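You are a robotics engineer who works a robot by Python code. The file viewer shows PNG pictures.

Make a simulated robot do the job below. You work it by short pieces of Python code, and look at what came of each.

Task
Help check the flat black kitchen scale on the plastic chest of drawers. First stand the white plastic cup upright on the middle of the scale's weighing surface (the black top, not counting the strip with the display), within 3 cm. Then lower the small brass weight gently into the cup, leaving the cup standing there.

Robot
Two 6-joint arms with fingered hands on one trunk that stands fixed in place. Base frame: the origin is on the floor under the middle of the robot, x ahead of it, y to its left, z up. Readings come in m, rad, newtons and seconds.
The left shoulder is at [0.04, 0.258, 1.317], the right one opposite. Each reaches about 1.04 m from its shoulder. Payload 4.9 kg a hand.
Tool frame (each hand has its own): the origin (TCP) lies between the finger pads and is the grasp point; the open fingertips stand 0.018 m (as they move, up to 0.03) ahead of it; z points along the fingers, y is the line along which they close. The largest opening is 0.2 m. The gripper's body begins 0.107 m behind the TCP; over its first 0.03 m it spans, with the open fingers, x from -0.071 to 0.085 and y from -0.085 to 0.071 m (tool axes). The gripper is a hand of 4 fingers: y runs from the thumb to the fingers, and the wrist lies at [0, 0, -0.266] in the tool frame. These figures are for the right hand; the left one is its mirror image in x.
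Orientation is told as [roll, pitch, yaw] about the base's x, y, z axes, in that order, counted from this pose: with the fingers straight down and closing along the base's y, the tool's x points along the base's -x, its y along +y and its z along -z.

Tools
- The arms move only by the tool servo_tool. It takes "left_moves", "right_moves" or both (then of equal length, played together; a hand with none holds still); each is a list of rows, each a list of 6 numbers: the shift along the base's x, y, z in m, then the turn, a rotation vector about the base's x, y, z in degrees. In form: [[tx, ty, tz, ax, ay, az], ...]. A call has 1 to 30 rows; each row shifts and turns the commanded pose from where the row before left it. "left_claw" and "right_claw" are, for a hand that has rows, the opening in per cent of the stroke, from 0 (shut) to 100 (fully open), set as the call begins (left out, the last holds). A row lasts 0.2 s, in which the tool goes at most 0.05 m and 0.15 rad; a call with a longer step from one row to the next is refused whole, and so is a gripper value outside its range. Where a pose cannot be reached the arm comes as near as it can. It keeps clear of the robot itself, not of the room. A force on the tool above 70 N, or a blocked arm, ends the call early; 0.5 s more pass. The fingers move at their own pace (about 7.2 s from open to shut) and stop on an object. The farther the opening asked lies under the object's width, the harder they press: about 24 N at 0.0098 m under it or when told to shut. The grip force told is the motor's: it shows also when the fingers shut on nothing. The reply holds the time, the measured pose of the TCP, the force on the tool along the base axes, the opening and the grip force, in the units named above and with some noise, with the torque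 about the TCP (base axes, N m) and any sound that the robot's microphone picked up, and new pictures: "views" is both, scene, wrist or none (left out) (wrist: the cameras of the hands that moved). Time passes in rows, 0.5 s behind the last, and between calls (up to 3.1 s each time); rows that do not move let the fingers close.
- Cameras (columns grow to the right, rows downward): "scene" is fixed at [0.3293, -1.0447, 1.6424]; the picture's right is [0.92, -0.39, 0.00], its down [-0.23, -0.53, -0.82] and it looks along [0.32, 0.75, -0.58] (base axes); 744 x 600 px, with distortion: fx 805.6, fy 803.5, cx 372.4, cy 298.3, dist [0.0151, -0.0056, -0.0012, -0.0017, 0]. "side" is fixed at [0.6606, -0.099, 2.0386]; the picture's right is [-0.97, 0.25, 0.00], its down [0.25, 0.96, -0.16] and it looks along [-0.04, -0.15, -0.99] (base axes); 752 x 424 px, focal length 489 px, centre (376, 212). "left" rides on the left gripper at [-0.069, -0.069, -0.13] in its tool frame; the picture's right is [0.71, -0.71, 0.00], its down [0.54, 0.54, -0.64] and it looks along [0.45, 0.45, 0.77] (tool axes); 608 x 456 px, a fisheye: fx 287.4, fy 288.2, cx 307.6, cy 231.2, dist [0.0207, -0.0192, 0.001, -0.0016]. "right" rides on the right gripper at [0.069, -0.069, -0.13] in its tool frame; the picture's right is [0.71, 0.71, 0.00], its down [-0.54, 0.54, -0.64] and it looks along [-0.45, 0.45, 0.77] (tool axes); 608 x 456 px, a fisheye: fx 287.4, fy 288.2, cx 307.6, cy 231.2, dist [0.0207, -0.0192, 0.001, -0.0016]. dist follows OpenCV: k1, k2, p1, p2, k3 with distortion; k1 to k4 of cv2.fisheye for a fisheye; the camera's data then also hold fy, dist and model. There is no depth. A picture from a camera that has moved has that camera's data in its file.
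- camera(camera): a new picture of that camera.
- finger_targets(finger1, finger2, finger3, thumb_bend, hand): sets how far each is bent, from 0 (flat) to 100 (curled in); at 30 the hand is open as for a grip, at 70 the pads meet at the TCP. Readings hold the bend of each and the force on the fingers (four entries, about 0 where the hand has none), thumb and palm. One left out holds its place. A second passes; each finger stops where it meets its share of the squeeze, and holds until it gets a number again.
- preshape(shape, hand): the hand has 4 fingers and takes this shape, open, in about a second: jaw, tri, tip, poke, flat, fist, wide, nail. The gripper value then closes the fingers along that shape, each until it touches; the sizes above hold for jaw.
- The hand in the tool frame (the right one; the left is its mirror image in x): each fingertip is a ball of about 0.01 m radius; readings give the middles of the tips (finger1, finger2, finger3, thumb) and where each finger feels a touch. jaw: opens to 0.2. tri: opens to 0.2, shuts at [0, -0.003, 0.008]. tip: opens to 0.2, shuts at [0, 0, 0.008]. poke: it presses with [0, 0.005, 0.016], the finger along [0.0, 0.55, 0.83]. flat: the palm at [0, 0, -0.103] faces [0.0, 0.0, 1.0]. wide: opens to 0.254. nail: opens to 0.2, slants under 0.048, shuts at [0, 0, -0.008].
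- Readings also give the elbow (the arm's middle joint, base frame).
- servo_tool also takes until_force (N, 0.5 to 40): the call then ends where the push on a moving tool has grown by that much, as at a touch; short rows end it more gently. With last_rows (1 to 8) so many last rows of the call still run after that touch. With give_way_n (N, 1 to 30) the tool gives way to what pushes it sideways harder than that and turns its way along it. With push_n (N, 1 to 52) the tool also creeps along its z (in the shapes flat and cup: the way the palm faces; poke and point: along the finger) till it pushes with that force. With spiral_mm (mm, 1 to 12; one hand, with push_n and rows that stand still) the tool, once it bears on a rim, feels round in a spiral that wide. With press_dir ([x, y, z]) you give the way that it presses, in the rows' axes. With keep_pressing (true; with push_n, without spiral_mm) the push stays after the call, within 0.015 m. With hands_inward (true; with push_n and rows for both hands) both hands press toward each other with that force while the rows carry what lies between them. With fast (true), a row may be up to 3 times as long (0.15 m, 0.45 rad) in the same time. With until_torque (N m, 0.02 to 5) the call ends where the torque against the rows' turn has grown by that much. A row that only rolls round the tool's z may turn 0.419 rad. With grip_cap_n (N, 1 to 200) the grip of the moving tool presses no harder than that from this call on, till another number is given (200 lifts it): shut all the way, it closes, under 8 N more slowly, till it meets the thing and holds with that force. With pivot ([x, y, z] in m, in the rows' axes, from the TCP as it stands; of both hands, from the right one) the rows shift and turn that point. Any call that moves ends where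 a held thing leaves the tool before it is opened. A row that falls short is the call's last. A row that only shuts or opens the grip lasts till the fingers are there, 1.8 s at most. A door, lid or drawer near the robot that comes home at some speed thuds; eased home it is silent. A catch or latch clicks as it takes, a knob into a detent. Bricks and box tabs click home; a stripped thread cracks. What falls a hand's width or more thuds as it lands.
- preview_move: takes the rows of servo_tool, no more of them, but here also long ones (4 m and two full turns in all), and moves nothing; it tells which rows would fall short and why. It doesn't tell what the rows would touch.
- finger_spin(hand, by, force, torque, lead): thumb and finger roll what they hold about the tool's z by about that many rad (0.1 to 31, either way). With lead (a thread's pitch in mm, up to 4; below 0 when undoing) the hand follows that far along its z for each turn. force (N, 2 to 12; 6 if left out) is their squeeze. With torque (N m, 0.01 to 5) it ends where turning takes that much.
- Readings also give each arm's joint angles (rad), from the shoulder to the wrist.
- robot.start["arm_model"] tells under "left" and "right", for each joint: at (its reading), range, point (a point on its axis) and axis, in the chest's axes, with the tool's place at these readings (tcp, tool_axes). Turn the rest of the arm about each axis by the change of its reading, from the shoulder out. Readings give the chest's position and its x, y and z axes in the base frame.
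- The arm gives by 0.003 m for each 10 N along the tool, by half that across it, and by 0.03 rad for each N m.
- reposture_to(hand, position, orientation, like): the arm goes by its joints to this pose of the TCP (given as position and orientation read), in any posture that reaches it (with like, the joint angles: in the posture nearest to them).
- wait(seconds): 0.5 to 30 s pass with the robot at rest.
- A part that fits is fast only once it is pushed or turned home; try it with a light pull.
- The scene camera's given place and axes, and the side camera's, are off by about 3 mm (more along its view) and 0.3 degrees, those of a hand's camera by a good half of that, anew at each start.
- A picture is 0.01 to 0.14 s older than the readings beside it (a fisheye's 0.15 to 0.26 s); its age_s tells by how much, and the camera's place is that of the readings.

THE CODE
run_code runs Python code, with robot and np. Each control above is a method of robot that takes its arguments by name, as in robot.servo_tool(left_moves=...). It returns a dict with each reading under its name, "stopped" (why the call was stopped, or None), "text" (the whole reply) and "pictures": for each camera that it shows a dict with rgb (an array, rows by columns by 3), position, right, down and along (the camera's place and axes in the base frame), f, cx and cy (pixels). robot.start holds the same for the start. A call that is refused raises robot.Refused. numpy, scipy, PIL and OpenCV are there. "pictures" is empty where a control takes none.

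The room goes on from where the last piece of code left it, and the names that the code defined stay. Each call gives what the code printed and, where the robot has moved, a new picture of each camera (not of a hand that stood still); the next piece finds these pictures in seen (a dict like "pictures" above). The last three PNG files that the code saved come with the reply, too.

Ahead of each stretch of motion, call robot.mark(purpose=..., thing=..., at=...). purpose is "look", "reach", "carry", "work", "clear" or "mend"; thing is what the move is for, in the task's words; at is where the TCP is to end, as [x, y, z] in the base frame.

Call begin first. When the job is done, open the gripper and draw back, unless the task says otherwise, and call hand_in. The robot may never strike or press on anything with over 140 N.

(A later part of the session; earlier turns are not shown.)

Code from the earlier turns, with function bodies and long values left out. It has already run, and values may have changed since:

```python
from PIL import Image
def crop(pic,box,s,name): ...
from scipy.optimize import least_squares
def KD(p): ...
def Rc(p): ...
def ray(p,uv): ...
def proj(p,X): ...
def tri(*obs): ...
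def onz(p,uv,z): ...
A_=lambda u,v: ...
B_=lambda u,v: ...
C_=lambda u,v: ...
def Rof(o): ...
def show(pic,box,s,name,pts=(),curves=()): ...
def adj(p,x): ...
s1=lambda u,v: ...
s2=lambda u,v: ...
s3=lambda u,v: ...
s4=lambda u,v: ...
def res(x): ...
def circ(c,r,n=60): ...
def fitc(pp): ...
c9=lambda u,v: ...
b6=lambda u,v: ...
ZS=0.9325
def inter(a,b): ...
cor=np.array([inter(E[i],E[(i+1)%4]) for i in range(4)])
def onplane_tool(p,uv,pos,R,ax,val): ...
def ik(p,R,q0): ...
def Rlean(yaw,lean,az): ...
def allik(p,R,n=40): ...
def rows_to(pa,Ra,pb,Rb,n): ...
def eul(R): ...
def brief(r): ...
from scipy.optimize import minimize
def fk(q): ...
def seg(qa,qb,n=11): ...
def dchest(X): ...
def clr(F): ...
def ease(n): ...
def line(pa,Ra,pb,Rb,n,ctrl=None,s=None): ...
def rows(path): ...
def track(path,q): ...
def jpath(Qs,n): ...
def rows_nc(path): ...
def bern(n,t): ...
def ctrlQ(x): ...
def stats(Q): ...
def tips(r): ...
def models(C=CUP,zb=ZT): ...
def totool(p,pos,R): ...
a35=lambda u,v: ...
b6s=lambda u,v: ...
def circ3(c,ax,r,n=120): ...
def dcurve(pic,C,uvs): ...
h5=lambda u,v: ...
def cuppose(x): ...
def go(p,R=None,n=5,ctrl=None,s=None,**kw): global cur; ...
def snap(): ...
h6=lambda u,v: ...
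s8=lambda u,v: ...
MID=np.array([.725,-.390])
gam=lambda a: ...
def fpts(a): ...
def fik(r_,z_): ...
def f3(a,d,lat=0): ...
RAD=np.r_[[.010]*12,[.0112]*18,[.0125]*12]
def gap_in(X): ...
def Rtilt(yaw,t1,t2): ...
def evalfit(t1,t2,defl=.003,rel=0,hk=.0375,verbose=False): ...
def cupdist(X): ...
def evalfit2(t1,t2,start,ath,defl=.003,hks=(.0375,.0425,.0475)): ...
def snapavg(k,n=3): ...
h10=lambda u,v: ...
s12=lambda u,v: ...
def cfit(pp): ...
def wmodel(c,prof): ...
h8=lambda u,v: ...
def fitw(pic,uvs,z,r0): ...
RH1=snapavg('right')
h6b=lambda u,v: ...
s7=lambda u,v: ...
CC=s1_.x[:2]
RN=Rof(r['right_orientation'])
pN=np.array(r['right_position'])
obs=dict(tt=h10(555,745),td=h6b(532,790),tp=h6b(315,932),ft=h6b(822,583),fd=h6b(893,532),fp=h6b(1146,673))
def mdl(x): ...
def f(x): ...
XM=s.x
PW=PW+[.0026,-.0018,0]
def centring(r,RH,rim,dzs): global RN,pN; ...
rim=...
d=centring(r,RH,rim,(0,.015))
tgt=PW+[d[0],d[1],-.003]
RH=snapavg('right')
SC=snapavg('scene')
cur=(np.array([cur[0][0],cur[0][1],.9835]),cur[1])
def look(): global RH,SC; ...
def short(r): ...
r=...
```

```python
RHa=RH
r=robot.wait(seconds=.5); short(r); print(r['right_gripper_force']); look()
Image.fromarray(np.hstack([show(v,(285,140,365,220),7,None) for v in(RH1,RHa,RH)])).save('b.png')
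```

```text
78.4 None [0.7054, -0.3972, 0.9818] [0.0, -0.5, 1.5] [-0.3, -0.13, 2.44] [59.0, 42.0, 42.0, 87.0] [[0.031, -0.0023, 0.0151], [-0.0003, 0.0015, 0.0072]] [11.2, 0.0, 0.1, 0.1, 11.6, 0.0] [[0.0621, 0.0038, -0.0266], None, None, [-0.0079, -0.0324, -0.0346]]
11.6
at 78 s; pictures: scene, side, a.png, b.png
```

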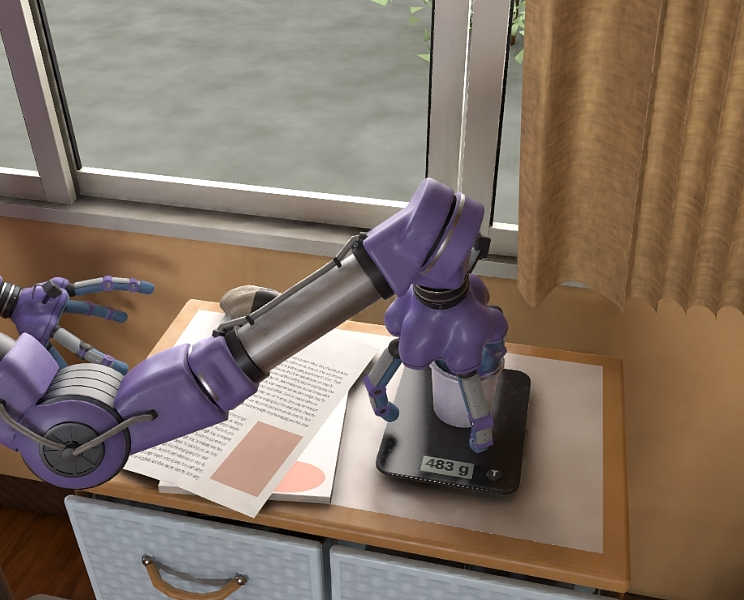

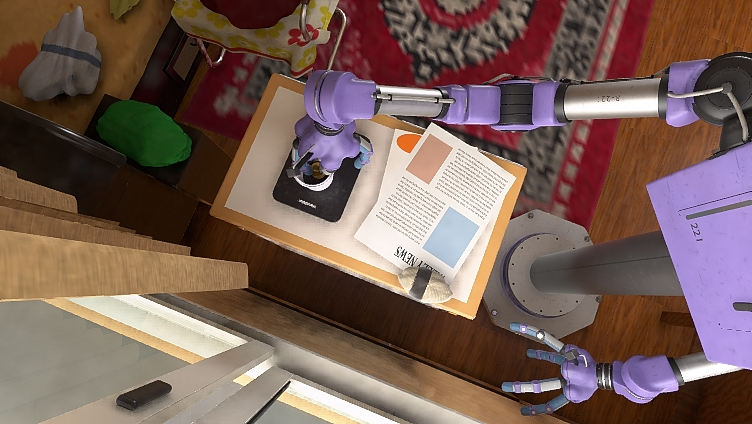

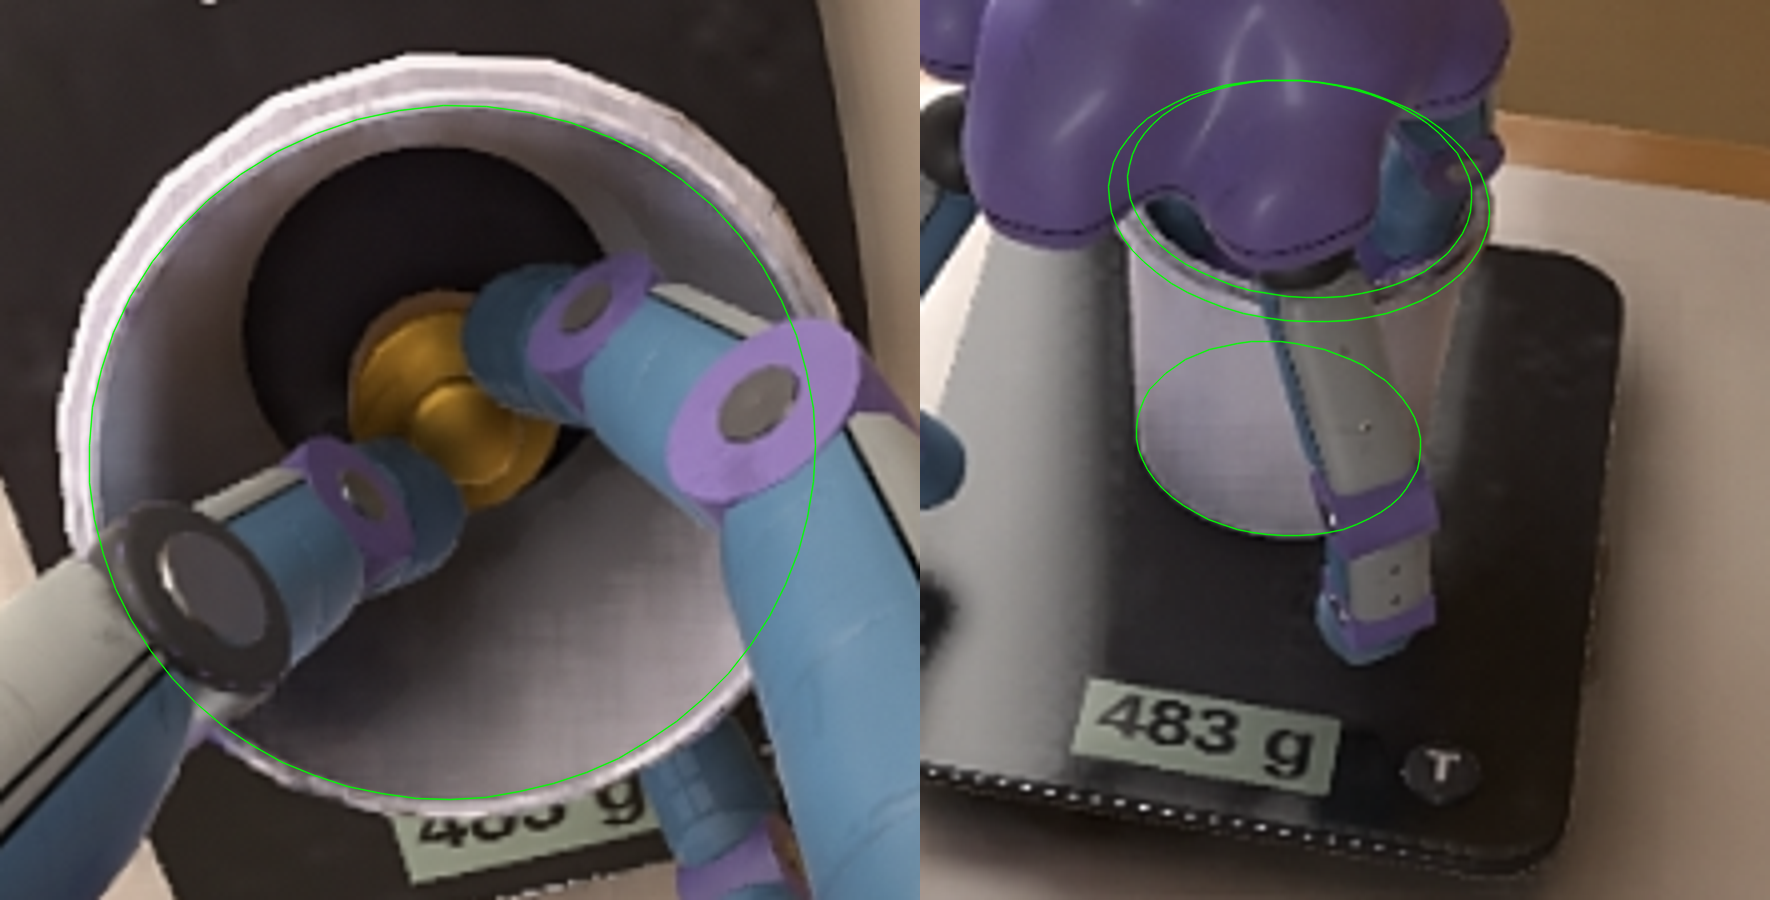

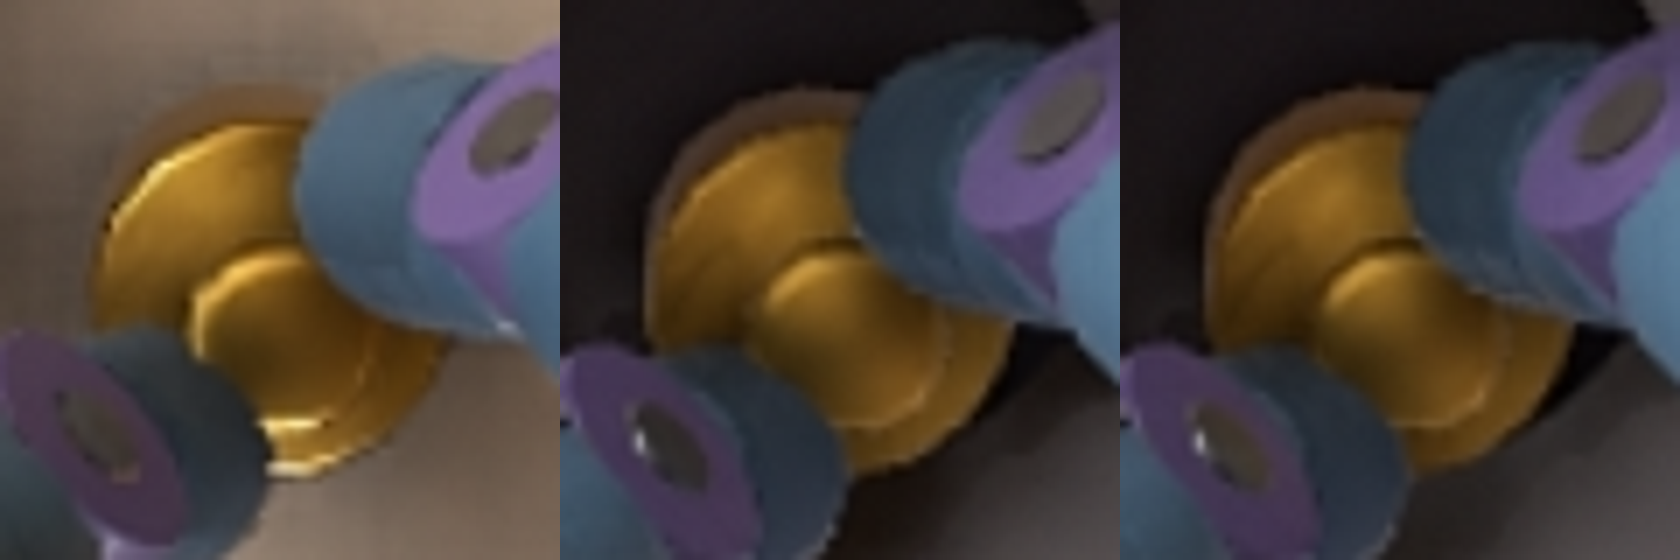

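```python
RHa=RH
OUT=np.array([cur[0][0]-.002,cur[0][1],1.075])
robot.mark(purpose='clear',thing='small brass weight',at=OUT.tolist())
r=go(cur[0]+[0,0,.0035],None,7,s=np.linspace(0,1,8)); short(r); look()
Image.fromarray(np.hstack([show(v,(285,140,365,220),7,None) for v in(RH1,RHa,RH)])).save('b.png')
```

```text
80.2 None [0.705, -0.3975, 0.9851] [0.8, -0.7, 0.4] None [59.0, 42.0, 42.0, 87.0] [[0.0312, -0.0001, 0.0142], [0.0003, 0.0008, 0.0084]] [2.0, 0.0, 0.1, 0.0, 2.3, 0.0] [[0.0627, 0.0045, -0.0231], None, None, [-0.0095, -0.0283, -0.0317]]
at 80 s; pictures: scene, right, side, a.png, b.png
```

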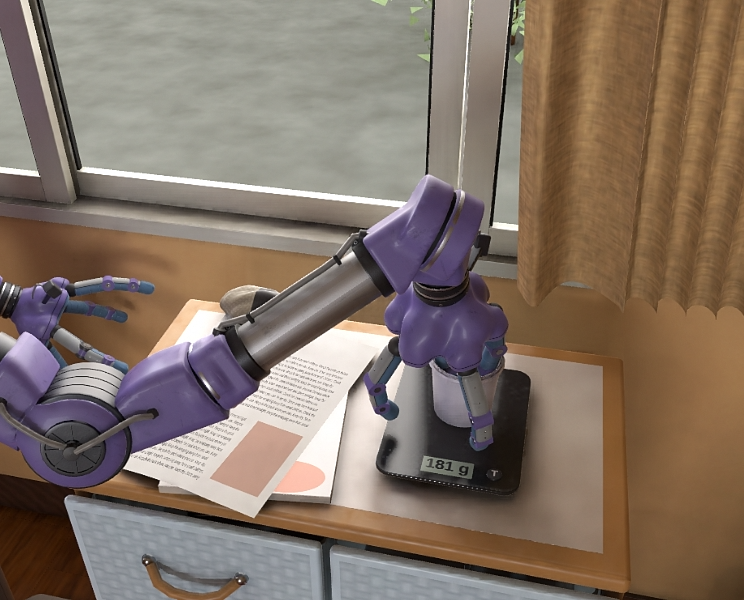

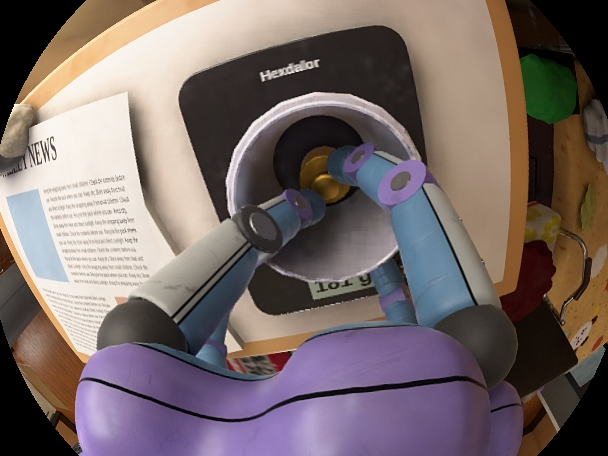

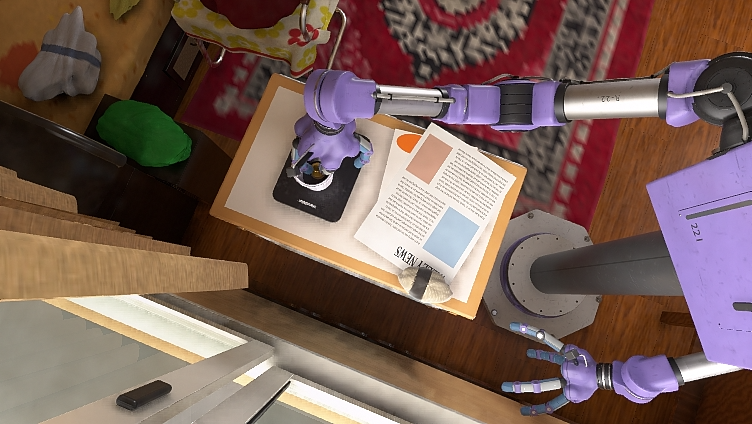

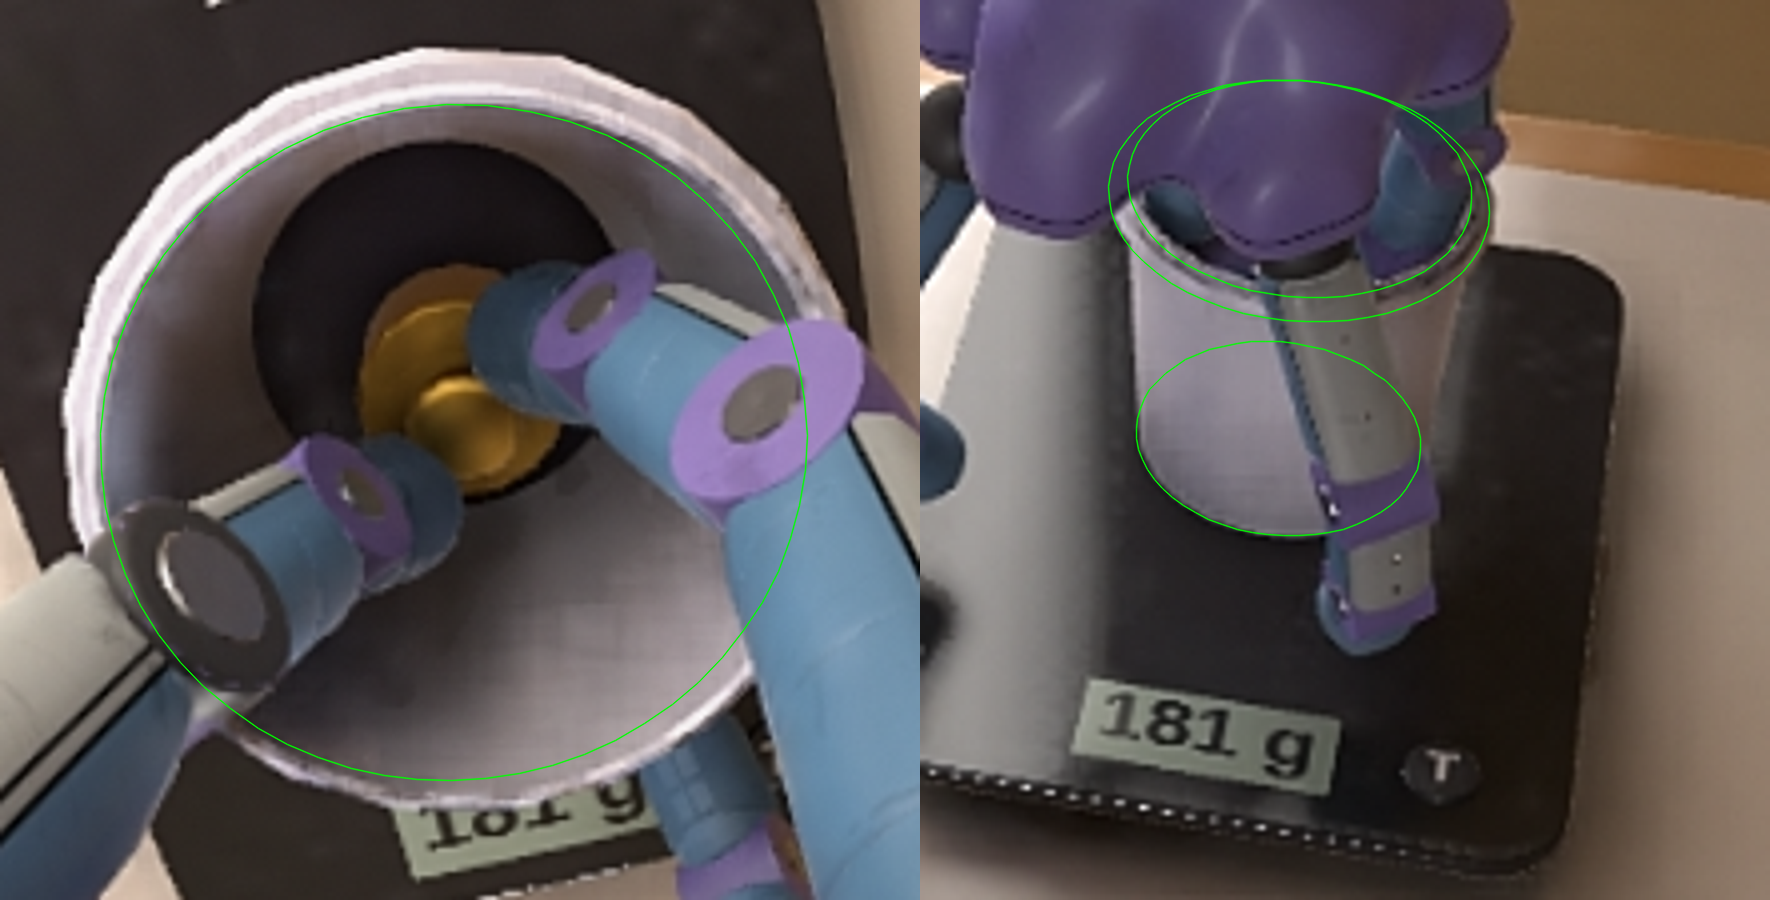

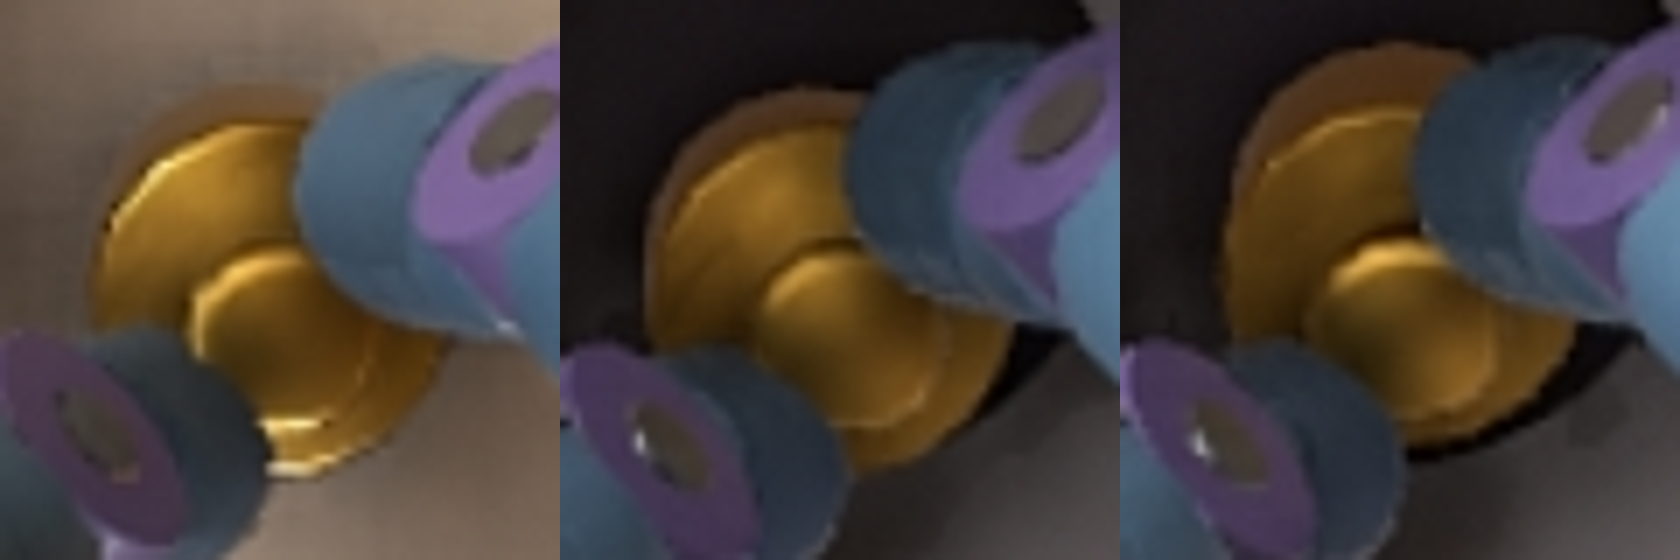

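```python
END=np.array([.655,-.405,1.135])
robot.mark(purpose='clear',thing='small brass weight',at=END.tolist())
r=go(cur[0]+[0,0,.014],None,9,s=np.linspace(0,1,10)**1.4); short(r); look()
if r['stopped'] is None and max(r['right_finger forces'])<.35:
    Re=Rtilt(-185,24,8); n=22; s_=ease(n)
    pp=line(*cur,END,Re,n,[cur[0]+[0,0,.035],cur[0]+[0,0,.075],cur[0]+[0,0,.11],cur[0]+[-.005,0,.125]])
    sr=np.clip((s_-.5)/.5,0,1); sr=sr*sr*(3-2*sr)
    path=[(p,R) for (p,_),(_,R) in zip(pp,line(*cur,END,Re,n,s=sr))]
    Q,e=track(path,r['right_joint angles']); t=robot.preview_move(right_moves=rows(path))['text']; print(t,Q[:,5].min(),Q[:,6].max(),e); print(np.array([p for p,_ in path])[::2])
    if 'every row' in t and e<1e-3 and Q[:,5].min()>-2.84 and Q[:,6].max()<2.97:
        r=robot.servo_tool(right_moves=rows(path)); cur=path[-1]; short(r)
```

```text
81.2 stopped in row 5 (right hand): the held thing left the tool; the commanded pose is now the measured one [0.7054, -0.3971, 0.9873] [0.5, -0.6, 1.5] None [59.0, 42.0, 42.0, 83.0] [[0.0321, -0.0018, 0.0148], [0.0003, 0.0008, 0.0084]] [0.0, 0.0, 0.0, 0.0, 0.2, 0.1] None
at 81 s; pictures: scene, right, side, a.png
```

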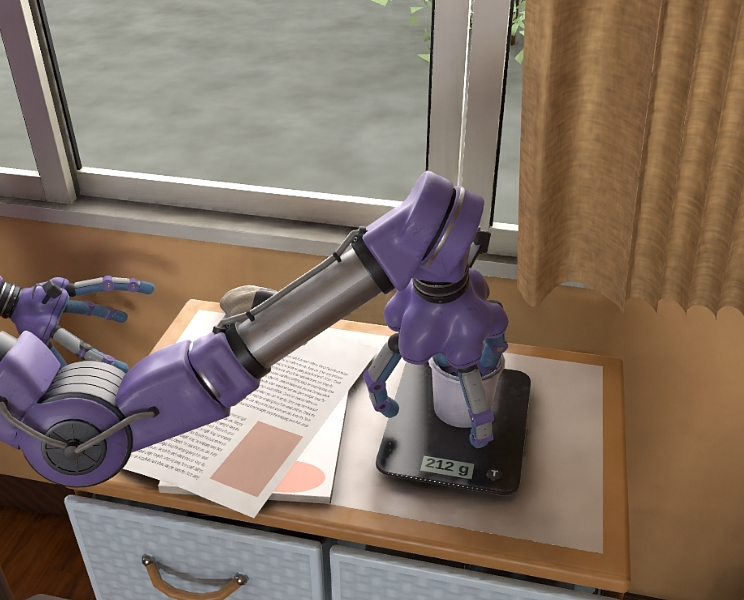

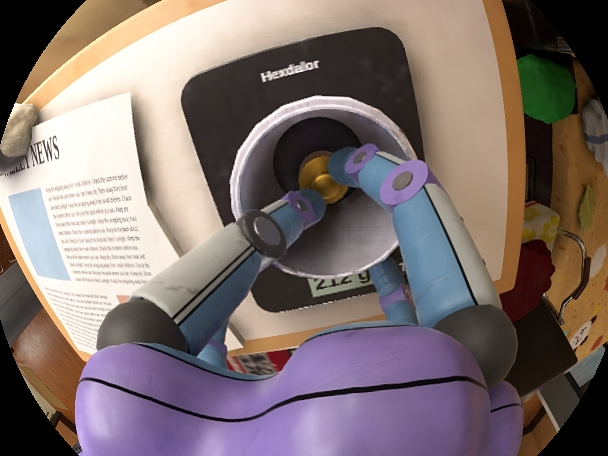

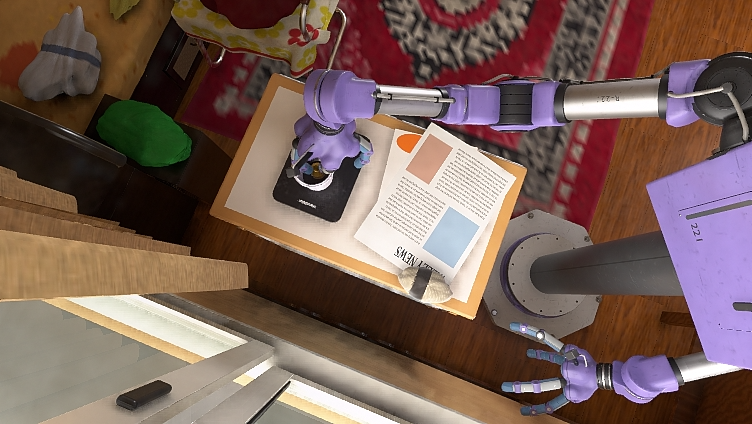

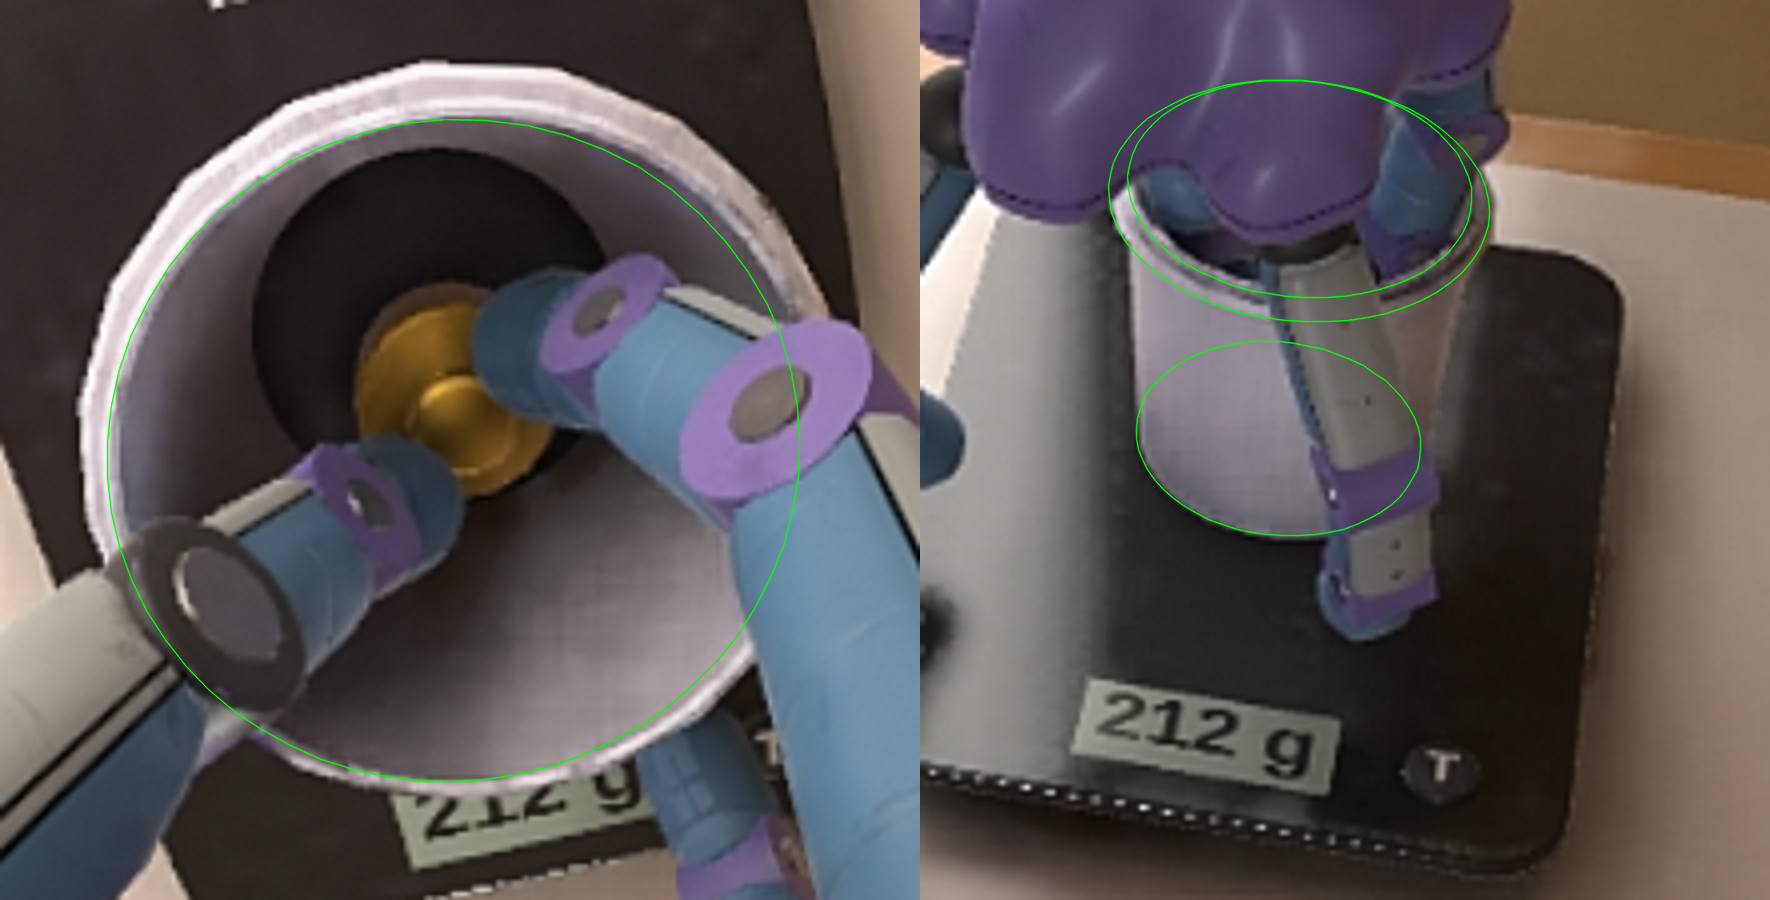

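```python
cur=(np.array(r['right_position']),Rof(r['right_orientation']))
END=np.array([.645,-.405,1.145]); Re=Rtilt(-185,30,6)
UP=np.array([cur[0][0]-.002,cur[0][1]+.002,1.085]); Ru=Rtilt(-185,15,9)
v=np.minimum(1,(np.arange(15)+.6)/6); v[-1]*=.5; s_=np.r_[0,np.cumsum(v)/v.sum()]
pa=line(*cur,UP,Ru,15,s=s_); pr=line(*cur,UP,Ru,15,s=np.clip((s_-.4)/.6,0,1)); path1=[(p,R) for (p,_),(_,R) in zip(pa,pr)]
path2=line(UP,Ru,END,Re,12,[UP+[-.005,0,.04]])
Q,e=track(path1+path2[1:],r['right_joint angles']); t=robot.preview_move(right_moves=rows(path1)+rows(path2))['text']; print(t,Q[:,5].min(),Q[:,6].max(),e,clr([fk(q) for q in Q]))
assert 'every row' in t and e<1e-3
robot.mark(purpose='clear',thing='small brass weight',at=END.tolist())
r=robot.servo_tool(right_moves=rows(path1)); short(r)
if r['stopped'] is None and max(r['right_finger forces'])<.4:
    cur=path1[-1]
    r=robot.servo_tool(right_moves=rows(path2),right_claw=100,grip_cap_n=200); cur=path2[-1]; brief(r)
```

```text
every row is in reach
right fingertips at the last pose, as now bent (base frame): [[0.68, -0.406, 1.148], [0.644, -0.484, 1.13], [0.58, -0.396, 1.098], [0.649, -0.405, 1.138]] -2.6849069834502273 2.8436324814182954 1.76779068633576e-08 0.15679666022126812
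84.7 None [0.7035, -0.3952, 1.0853] [0.0, -0.2, 0.4] None [59.0, 42.0, 42.0, 83.0] [[0.032, -0.0008, 0.0158], [0.0003, 0.0008, 0.0084]] [0.0, 0.0, 0.1, 0.1, 0.0, 0.1] None
stopped None
clock 87.5
right_position [0.6449, -0.4044, 1.1447]
right_orientation [-0.114, 0.523, 3.023]
right_ft_force [-0.6, -1.4, -0.3]
right_torque [0.04, 0.0, 0.03]
right_gripper_width 0.0
right_gripper_force 0.0
right_shape poke
right_bend [75.0, 75.0, 75.0, 81.0]
right_finger forces [0.0, 0.0, 0.0, 0.0, 0.1, 0.1]
right_fingertips [[0.0341, 0.0, -0.0393], [0.0, 0.0339, -0.0379], [-0.0345, -0.0004, -0.0386], [0.0003, 0.0008, 0.0084]]
right_joint angles [0.606, 0.628, 0.0, 1.906, 1.669, -2.445, 2.841]
right_elbow [0.2398, -0.4754, 1.0865]
right joints allow a turn about the tool's z of [0.175, -5.76]
at 87 s; pictures: scene, right, side
```

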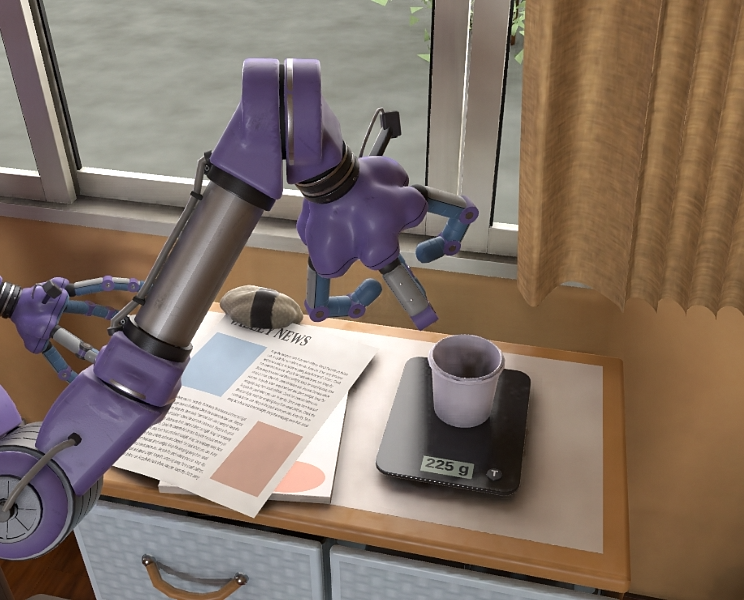

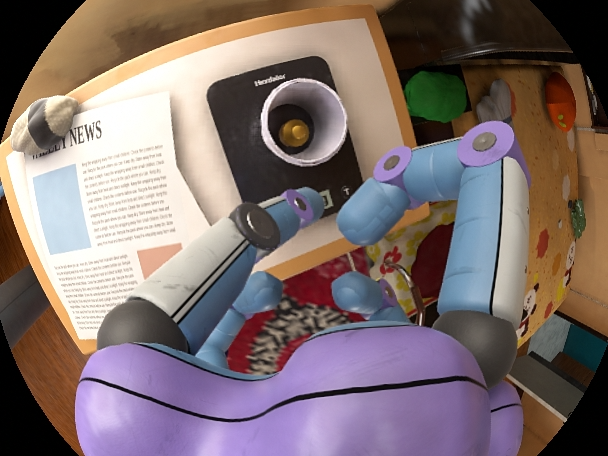

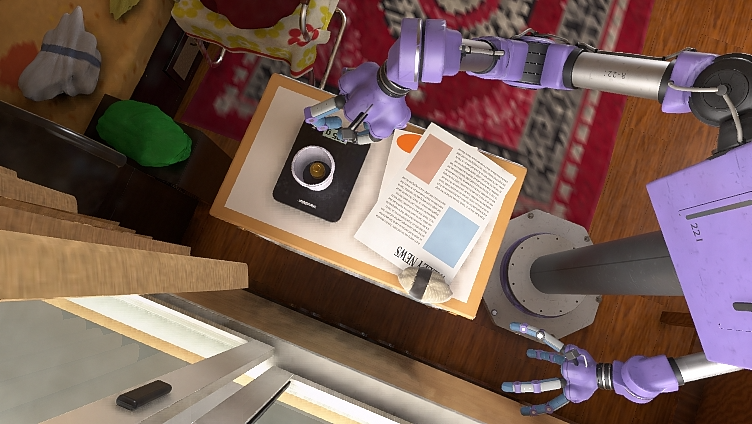

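```python
robot.mark(purpose='clear',thing='small brass weight',at=END.tolist())
r=robot.preshape(shape='jaw',hand='right'); print(r['right_gripper_width'],r['right_finger forces'],cupdist(tips(r)))
SC=snapavg('scene'); SD=snapavg('side')
outline=np.c_[np.r_[cor,cor[:1]],[ZS]*5]
show(SC,(360,320,550,510),6,'a.png',(),models(MID,ZS)[:3]+[outline]); show(SD,(255,100,385,235),8,'b.png',[[*MID,ZS]],models(MID,ZS)[:2]+[outline]);
```

```text
0.1905 [0.0, 0.0, 0.0, 0.0, 0.0, 0.1] [0.1751 0.1485 0.1396 0.1476]
at 89 s; pictures: scene, right, side, a.png, b.png
```

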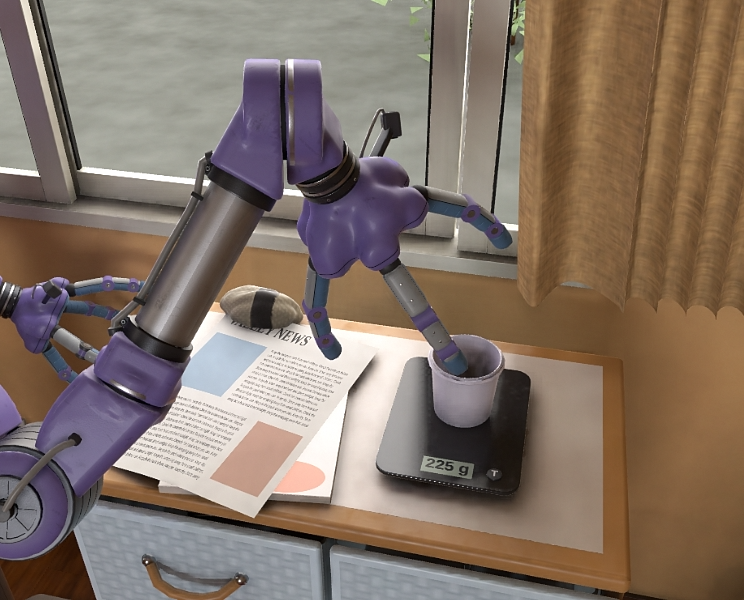

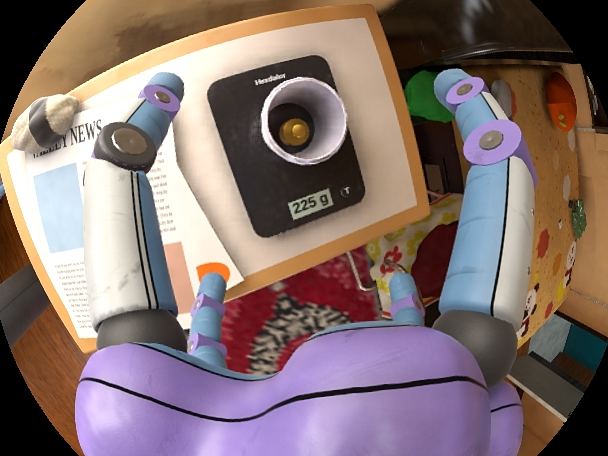

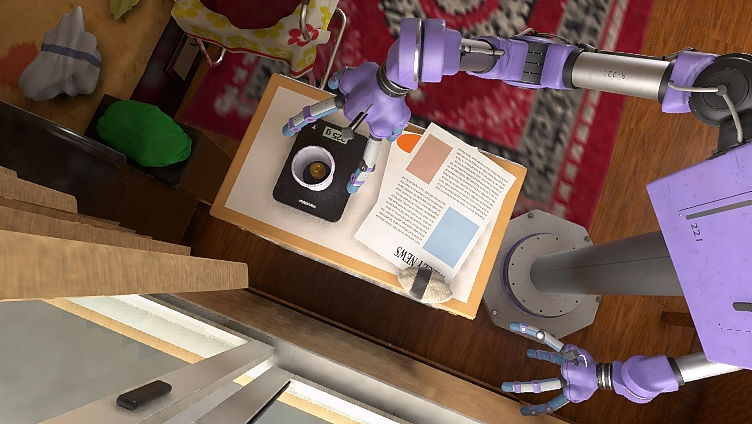

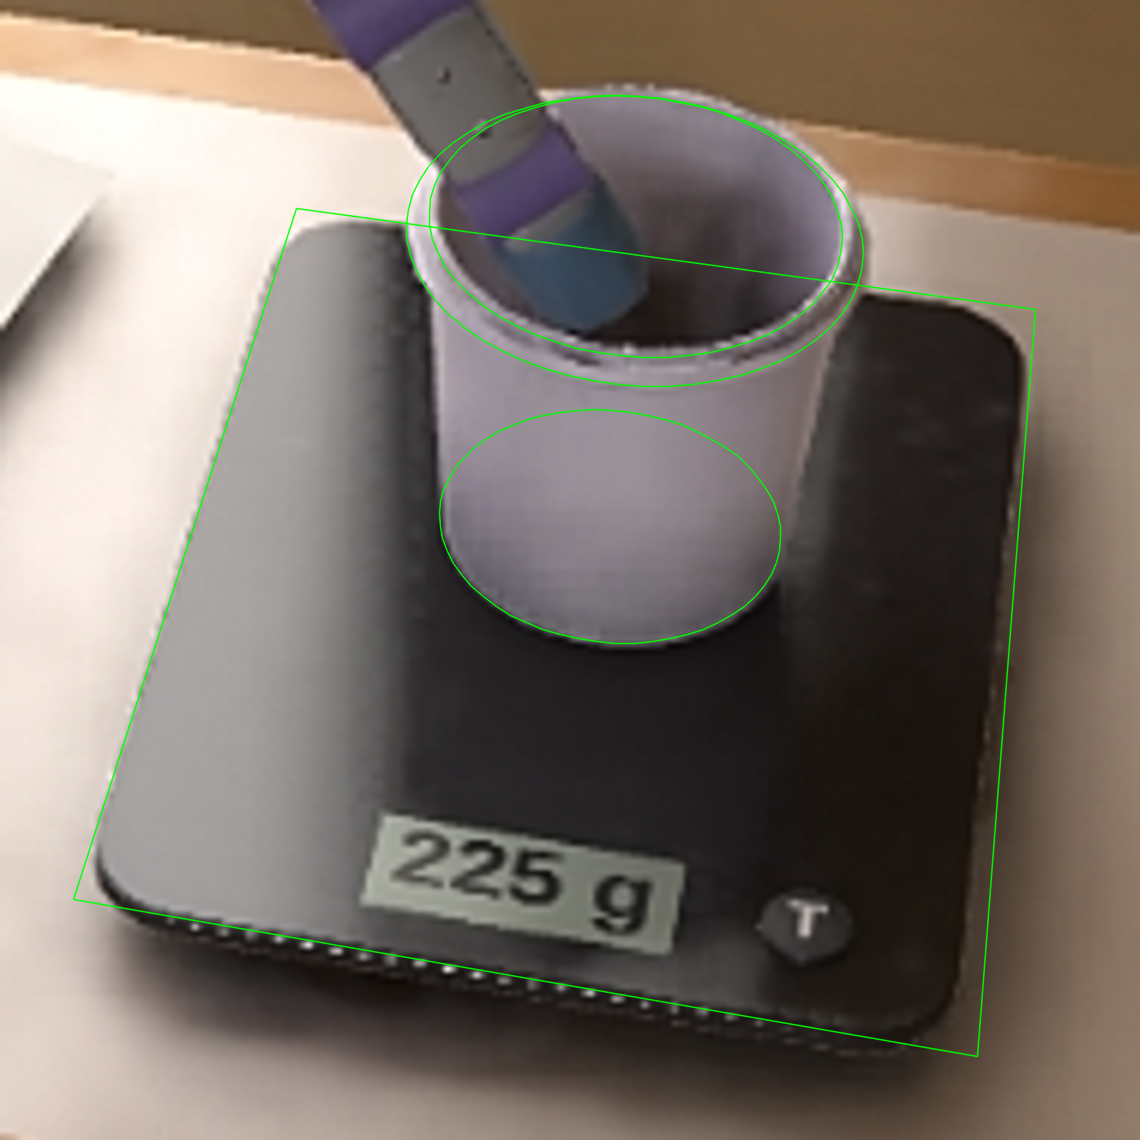

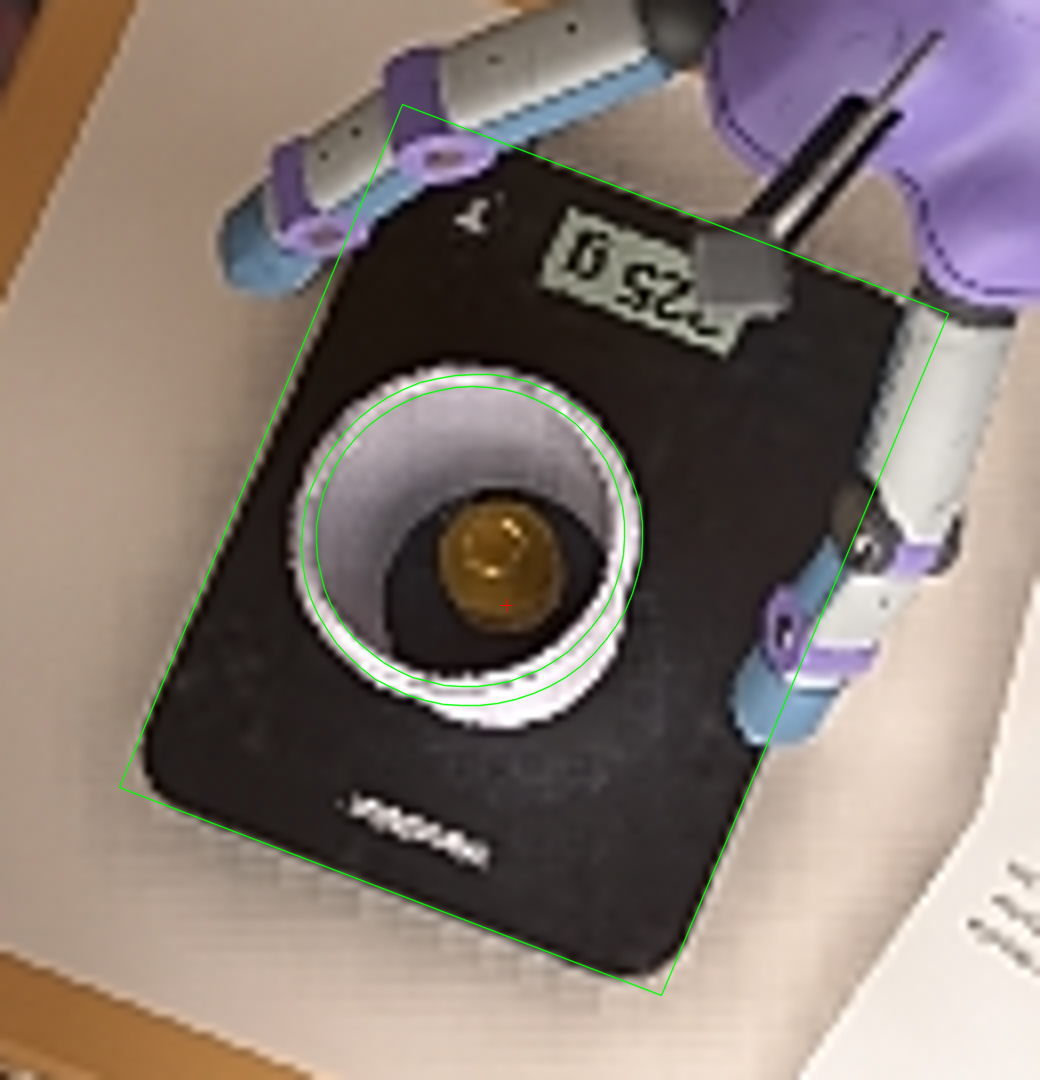

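Request:
hand_in()

```text
Handed in.
```

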